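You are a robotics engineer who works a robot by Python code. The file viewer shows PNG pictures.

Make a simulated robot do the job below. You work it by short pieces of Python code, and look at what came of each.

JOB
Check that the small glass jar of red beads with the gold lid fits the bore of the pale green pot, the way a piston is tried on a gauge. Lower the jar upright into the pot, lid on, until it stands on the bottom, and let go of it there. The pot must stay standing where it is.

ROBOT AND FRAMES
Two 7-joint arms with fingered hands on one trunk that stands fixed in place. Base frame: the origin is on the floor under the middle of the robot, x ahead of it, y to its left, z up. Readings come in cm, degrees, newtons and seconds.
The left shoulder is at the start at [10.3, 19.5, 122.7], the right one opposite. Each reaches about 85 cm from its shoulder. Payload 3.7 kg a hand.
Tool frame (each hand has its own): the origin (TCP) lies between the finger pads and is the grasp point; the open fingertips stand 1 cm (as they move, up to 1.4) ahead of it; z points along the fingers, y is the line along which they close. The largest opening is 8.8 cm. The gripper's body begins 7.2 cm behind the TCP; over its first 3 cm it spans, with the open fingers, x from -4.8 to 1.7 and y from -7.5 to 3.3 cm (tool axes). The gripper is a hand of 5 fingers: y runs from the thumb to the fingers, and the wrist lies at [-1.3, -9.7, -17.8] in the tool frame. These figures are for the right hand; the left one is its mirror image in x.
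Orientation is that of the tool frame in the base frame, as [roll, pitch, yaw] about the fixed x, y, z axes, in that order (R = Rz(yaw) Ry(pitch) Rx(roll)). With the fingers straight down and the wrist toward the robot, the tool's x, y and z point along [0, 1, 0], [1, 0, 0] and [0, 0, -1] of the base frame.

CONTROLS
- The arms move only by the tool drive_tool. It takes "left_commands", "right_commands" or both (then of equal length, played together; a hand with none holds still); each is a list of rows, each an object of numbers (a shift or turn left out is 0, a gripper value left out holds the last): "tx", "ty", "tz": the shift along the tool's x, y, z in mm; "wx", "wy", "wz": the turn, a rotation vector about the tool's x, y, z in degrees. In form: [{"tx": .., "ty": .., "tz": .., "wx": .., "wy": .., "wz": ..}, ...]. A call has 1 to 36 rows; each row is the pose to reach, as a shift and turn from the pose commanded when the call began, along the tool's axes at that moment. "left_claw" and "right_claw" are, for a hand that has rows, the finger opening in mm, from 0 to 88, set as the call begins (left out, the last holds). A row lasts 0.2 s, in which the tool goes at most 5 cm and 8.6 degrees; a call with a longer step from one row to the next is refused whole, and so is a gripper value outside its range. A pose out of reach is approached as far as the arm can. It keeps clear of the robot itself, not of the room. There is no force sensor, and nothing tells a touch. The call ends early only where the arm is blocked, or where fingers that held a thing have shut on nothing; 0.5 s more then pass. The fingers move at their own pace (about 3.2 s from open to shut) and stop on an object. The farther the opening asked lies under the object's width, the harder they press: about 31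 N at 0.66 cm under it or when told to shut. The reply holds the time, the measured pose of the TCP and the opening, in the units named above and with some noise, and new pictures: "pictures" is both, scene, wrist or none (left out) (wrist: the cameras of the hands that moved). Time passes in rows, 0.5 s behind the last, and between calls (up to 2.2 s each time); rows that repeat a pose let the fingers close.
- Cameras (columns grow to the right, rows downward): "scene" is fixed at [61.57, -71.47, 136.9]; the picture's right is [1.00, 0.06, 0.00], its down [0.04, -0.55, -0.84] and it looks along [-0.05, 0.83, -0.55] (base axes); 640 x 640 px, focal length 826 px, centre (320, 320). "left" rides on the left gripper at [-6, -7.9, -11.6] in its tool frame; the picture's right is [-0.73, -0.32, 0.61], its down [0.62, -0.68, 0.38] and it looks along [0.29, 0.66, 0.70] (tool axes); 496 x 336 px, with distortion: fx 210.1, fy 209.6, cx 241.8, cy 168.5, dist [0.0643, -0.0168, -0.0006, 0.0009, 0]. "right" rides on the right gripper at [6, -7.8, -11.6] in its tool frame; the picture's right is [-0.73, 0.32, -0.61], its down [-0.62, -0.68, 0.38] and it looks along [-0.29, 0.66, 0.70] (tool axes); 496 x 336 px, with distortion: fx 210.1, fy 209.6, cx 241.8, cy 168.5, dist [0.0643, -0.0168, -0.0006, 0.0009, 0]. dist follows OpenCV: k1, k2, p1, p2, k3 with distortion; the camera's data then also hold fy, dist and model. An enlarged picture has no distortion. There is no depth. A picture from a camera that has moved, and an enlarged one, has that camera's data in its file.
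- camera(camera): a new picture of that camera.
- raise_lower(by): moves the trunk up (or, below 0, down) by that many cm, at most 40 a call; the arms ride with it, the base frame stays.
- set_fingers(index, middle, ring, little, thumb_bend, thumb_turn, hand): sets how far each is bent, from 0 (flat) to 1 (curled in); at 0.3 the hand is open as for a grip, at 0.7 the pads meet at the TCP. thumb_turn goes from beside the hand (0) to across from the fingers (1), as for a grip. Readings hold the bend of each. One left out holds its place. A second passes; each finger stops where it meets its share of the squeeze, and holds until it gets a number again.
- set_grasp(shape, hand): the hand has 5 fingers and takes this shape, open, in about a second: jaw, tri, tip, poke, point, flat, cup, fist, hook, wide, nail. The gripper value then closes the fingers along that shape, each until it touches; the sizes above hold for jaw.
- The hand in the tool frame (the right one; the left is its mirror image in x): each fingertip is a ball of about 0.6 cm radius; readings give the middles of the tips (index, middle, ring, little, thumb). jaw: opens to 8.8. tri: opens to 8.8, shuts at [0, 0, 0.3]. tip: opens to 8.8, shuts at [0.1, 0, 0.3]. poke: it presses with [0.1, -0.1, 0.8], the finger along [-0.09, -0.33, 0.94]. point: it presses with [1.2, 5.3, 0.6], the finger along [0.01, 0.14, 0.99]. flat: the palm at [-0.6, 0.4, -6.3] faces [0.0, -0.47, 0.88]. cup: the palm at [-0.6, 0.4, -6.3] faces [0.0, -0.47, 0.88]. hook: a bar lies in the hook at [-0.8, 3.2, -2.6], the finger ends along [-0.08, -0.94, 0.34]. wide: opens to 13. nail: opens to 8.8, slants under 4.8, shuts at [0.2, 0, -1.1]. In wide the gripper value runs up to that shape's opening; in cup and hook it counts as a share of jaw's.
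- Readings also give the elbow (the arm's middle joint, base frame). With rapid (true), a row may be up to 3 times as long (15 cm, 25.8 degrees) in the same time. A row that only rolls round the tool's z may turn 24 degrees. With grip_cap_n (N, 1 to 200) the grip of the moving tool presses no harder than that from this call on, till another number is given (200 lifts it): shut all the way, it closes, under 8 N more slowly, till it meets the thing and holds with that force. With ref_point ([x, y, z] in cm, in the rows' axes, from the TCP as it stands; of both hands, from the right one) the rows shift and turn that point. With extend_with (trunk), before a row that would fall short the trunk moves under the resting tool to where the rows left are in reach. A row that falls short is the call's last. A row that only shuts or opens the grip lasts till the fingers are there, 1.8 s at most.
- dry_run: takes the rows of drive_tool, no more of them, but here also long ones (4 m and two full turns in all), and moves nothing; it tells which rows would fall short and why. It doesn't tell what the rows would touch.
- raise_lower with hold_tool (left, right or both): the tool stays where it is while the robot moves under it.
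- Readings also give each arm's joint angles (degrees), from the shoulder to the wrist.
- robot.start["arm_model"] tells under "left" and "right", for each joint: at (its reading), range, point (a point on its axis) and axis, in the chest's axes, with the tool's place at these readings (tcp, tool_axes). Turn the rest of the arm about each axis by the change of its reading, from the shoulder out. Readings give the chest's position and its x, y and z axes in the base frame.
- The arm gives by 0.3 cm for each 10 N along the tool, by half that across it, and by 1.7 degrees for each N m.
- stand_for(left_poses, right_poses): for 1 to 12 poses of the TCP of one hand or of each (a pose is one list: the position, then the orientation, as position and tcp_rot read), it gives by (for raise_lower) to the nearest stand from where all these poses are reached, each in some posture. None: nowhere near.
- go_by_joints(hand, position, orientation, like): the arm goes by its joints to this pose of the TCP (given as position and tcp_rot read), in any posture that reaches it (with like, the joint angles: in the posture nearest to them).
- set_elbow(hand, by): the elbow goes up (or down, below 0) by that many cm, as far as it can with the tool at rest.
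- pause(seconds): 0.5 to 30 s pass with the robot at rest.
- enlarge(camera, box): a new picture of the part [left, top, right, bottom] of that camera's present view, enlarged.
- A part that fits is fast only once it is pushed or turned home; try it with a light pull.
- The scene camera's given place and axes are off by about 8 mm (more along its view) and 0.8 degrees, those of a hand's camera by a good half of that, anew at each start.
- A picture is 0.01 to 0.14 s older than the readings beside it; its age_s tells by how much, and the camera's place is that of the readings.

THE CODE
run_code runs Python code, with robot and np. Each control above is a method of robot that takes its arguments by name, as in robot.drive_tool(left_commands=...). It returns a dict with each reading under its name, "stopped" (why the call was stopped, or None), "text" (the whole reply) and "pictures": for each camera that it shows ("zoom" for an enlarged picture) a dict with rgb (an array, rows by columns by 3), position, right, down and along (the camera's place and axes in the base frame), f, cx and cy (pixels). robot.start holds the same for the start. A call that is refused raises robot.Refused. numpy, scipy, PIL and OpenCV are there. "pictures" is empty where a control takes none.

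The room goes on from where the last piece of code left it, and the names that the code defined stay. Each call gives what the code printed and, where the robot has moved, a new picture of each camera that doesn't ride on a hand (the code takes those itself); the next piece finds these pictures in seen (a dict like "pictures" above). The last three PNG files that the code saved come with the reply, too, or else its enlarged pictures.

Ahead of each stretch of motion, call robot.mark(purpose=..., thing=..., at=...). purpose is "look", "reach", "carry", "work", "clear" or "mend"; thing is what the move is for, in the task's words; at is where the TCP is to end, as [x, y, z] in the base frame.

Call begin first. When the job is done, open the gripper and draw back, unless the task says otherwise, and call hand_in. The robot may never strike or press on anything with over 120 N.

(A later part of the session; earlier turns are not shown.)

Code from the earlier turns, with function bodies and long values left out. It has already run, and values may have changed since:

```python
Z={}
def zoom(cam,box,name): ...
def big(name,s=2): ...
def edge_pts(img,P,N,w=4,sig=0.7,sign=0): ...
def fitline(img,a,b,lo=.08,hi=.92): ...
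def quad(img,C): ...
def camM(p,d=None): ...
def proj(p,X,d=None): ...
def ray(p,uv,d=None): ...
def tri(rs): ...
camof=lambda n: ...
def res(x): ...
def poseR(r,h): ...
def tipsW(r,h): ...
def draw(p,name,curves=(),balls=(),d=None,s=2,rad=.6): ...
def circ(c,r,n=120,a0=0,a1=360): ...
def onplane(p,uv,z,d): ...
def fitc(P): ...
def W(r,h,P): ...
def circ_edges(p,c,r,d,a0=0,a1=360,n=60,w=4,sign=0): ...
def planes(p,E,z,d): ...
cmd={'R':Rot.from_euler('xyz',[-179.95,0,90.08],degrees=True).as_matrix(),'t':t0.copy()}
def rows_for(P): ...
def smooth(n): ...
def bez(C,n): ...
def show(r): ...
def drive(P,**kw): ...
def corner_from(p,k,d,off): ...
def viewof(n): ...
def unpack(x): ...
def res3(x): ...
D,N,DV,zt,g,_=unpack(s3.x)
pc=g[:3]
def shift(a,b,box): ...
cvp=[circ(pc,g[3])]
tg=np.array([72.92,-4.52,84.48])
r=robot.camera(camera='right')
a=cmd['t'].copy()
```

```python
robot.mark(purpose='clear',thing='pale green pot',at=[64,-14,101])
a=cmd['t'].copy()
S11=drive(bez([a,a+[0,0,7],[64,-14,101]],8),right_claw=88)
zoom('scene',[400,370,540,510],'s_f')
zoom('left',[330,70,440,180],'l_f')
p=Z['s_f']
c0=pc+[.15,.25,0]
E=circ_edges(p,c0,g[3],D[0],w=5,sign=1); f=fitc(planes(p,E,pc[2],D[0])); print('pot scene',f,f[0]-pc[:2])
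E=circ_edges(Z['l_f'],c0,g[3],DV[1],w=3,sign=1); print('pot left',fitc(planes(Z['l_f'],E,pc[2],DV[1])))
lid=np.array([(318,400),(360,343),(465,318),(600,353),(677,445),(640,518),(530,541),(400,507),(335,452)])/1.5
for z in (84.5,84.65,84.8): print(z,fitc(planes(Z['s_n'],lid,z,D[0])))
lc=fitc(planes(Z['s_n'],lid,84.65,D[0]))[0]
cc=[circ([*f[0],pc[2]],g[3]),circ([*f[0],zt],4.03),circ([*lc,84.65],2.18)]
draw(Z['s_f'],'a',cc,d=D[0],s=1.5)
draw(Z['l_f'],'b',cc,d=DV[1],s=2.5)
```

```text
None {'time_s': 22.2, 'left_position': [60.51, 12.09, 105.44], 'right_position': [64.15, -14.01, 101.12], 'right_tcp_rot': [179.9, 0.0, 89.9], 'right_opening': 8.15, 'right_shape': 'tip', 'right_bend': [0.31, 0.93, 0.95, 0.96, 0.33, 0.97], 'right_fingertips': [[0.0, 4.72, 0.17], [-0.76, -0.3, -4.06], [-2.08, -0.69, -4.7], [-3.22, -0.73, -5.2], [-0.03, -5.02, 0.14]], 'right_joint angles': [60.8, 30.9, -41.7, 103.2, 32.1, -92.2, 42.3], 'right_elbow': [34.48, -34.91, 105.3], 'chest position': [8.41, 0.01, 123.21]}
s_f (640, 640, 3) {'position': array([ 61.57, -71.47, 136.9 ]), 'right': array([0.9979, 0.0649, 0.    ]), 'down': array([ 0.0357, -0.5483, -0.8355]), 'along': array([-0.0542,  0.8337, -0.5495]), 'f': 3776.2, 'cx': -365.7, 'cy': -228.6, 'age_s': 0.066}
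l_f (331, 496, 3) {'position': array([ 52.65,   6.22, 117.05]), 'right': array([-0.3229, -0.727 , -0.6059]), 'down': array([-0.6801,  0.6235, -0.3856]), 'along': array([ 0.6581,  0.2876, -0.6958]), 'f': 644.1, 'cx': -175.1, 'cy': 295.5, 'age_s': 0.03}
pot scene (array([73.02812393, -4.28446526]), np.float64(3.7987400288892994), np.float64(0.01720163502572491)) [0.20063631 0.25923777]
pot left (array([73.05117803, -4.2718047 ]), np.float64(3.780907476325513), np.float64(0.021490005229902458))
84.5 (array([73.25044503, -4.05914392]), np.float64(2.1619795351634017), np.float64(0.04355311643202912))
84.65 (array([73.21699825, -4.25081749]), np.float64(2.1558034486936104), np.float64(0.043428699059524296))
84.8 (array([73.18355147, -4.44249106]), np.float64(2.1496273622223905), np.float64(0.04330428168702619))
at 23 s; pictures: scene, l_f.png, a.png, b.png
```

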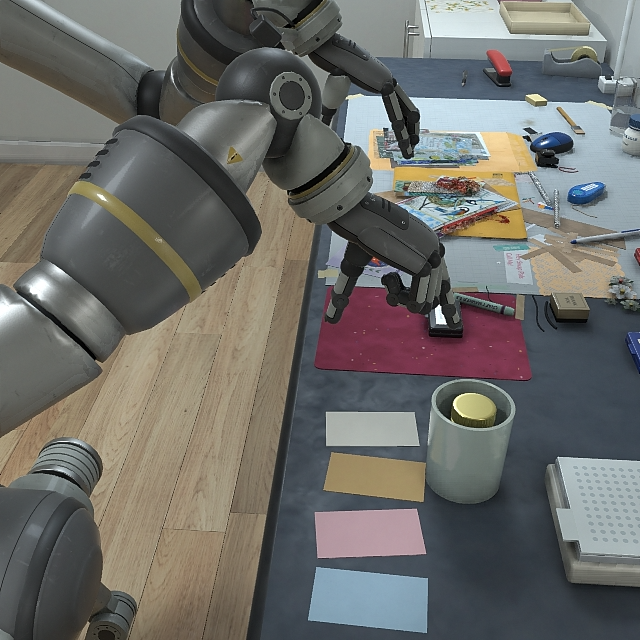

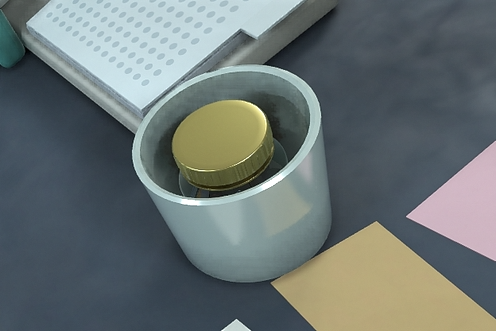

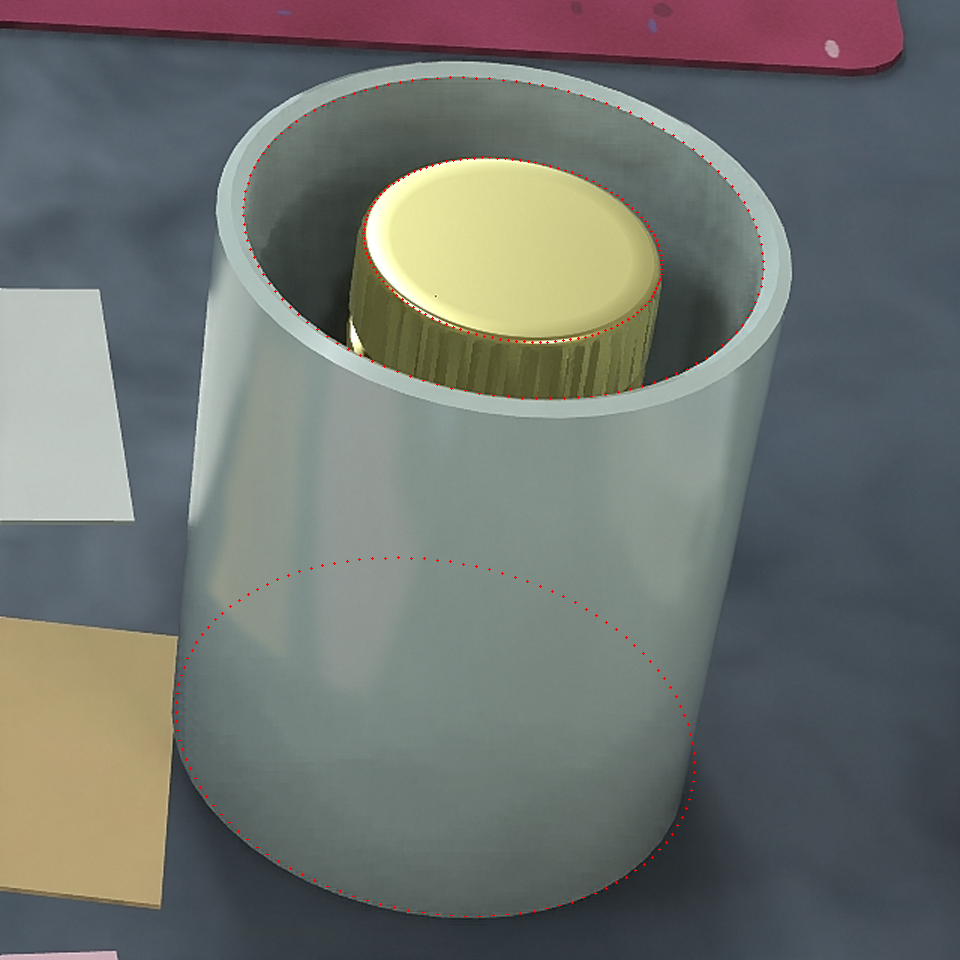

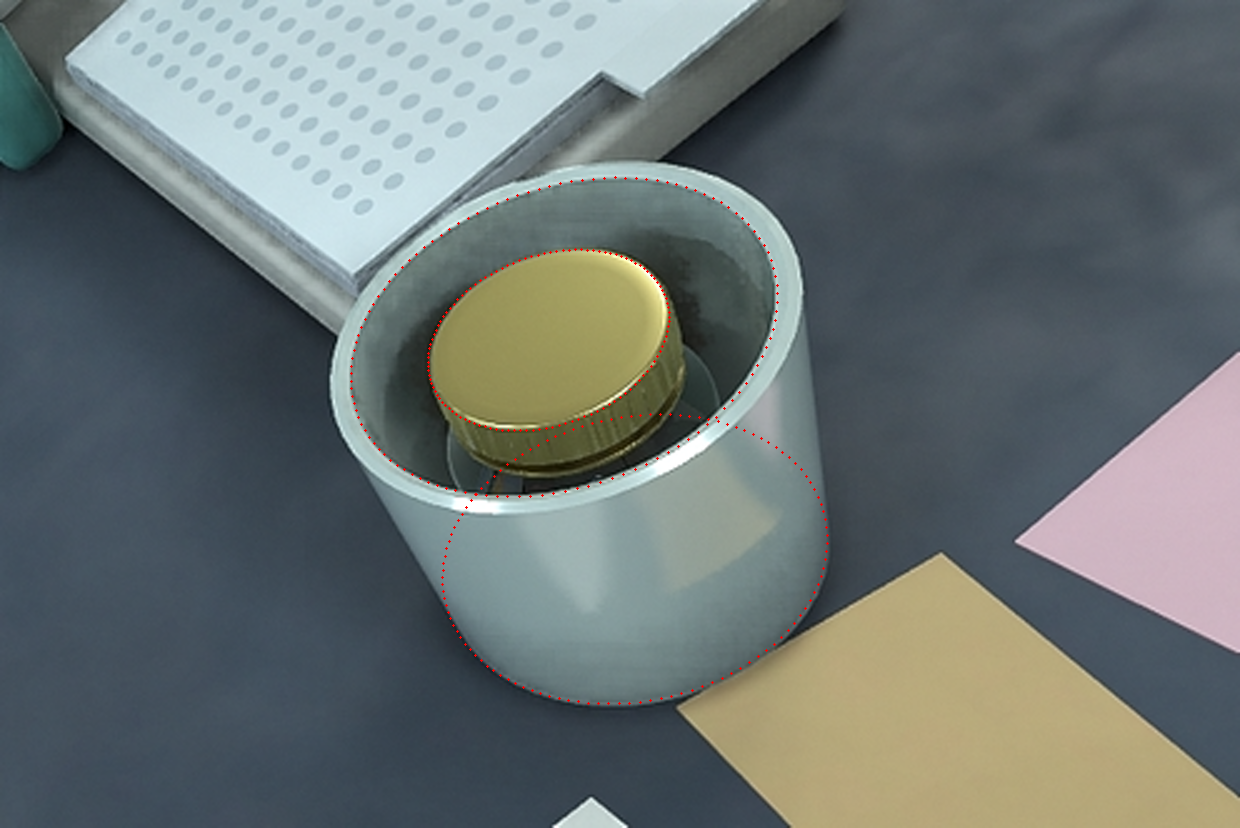

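Request:
hand_in()

```text
Handed in.
```

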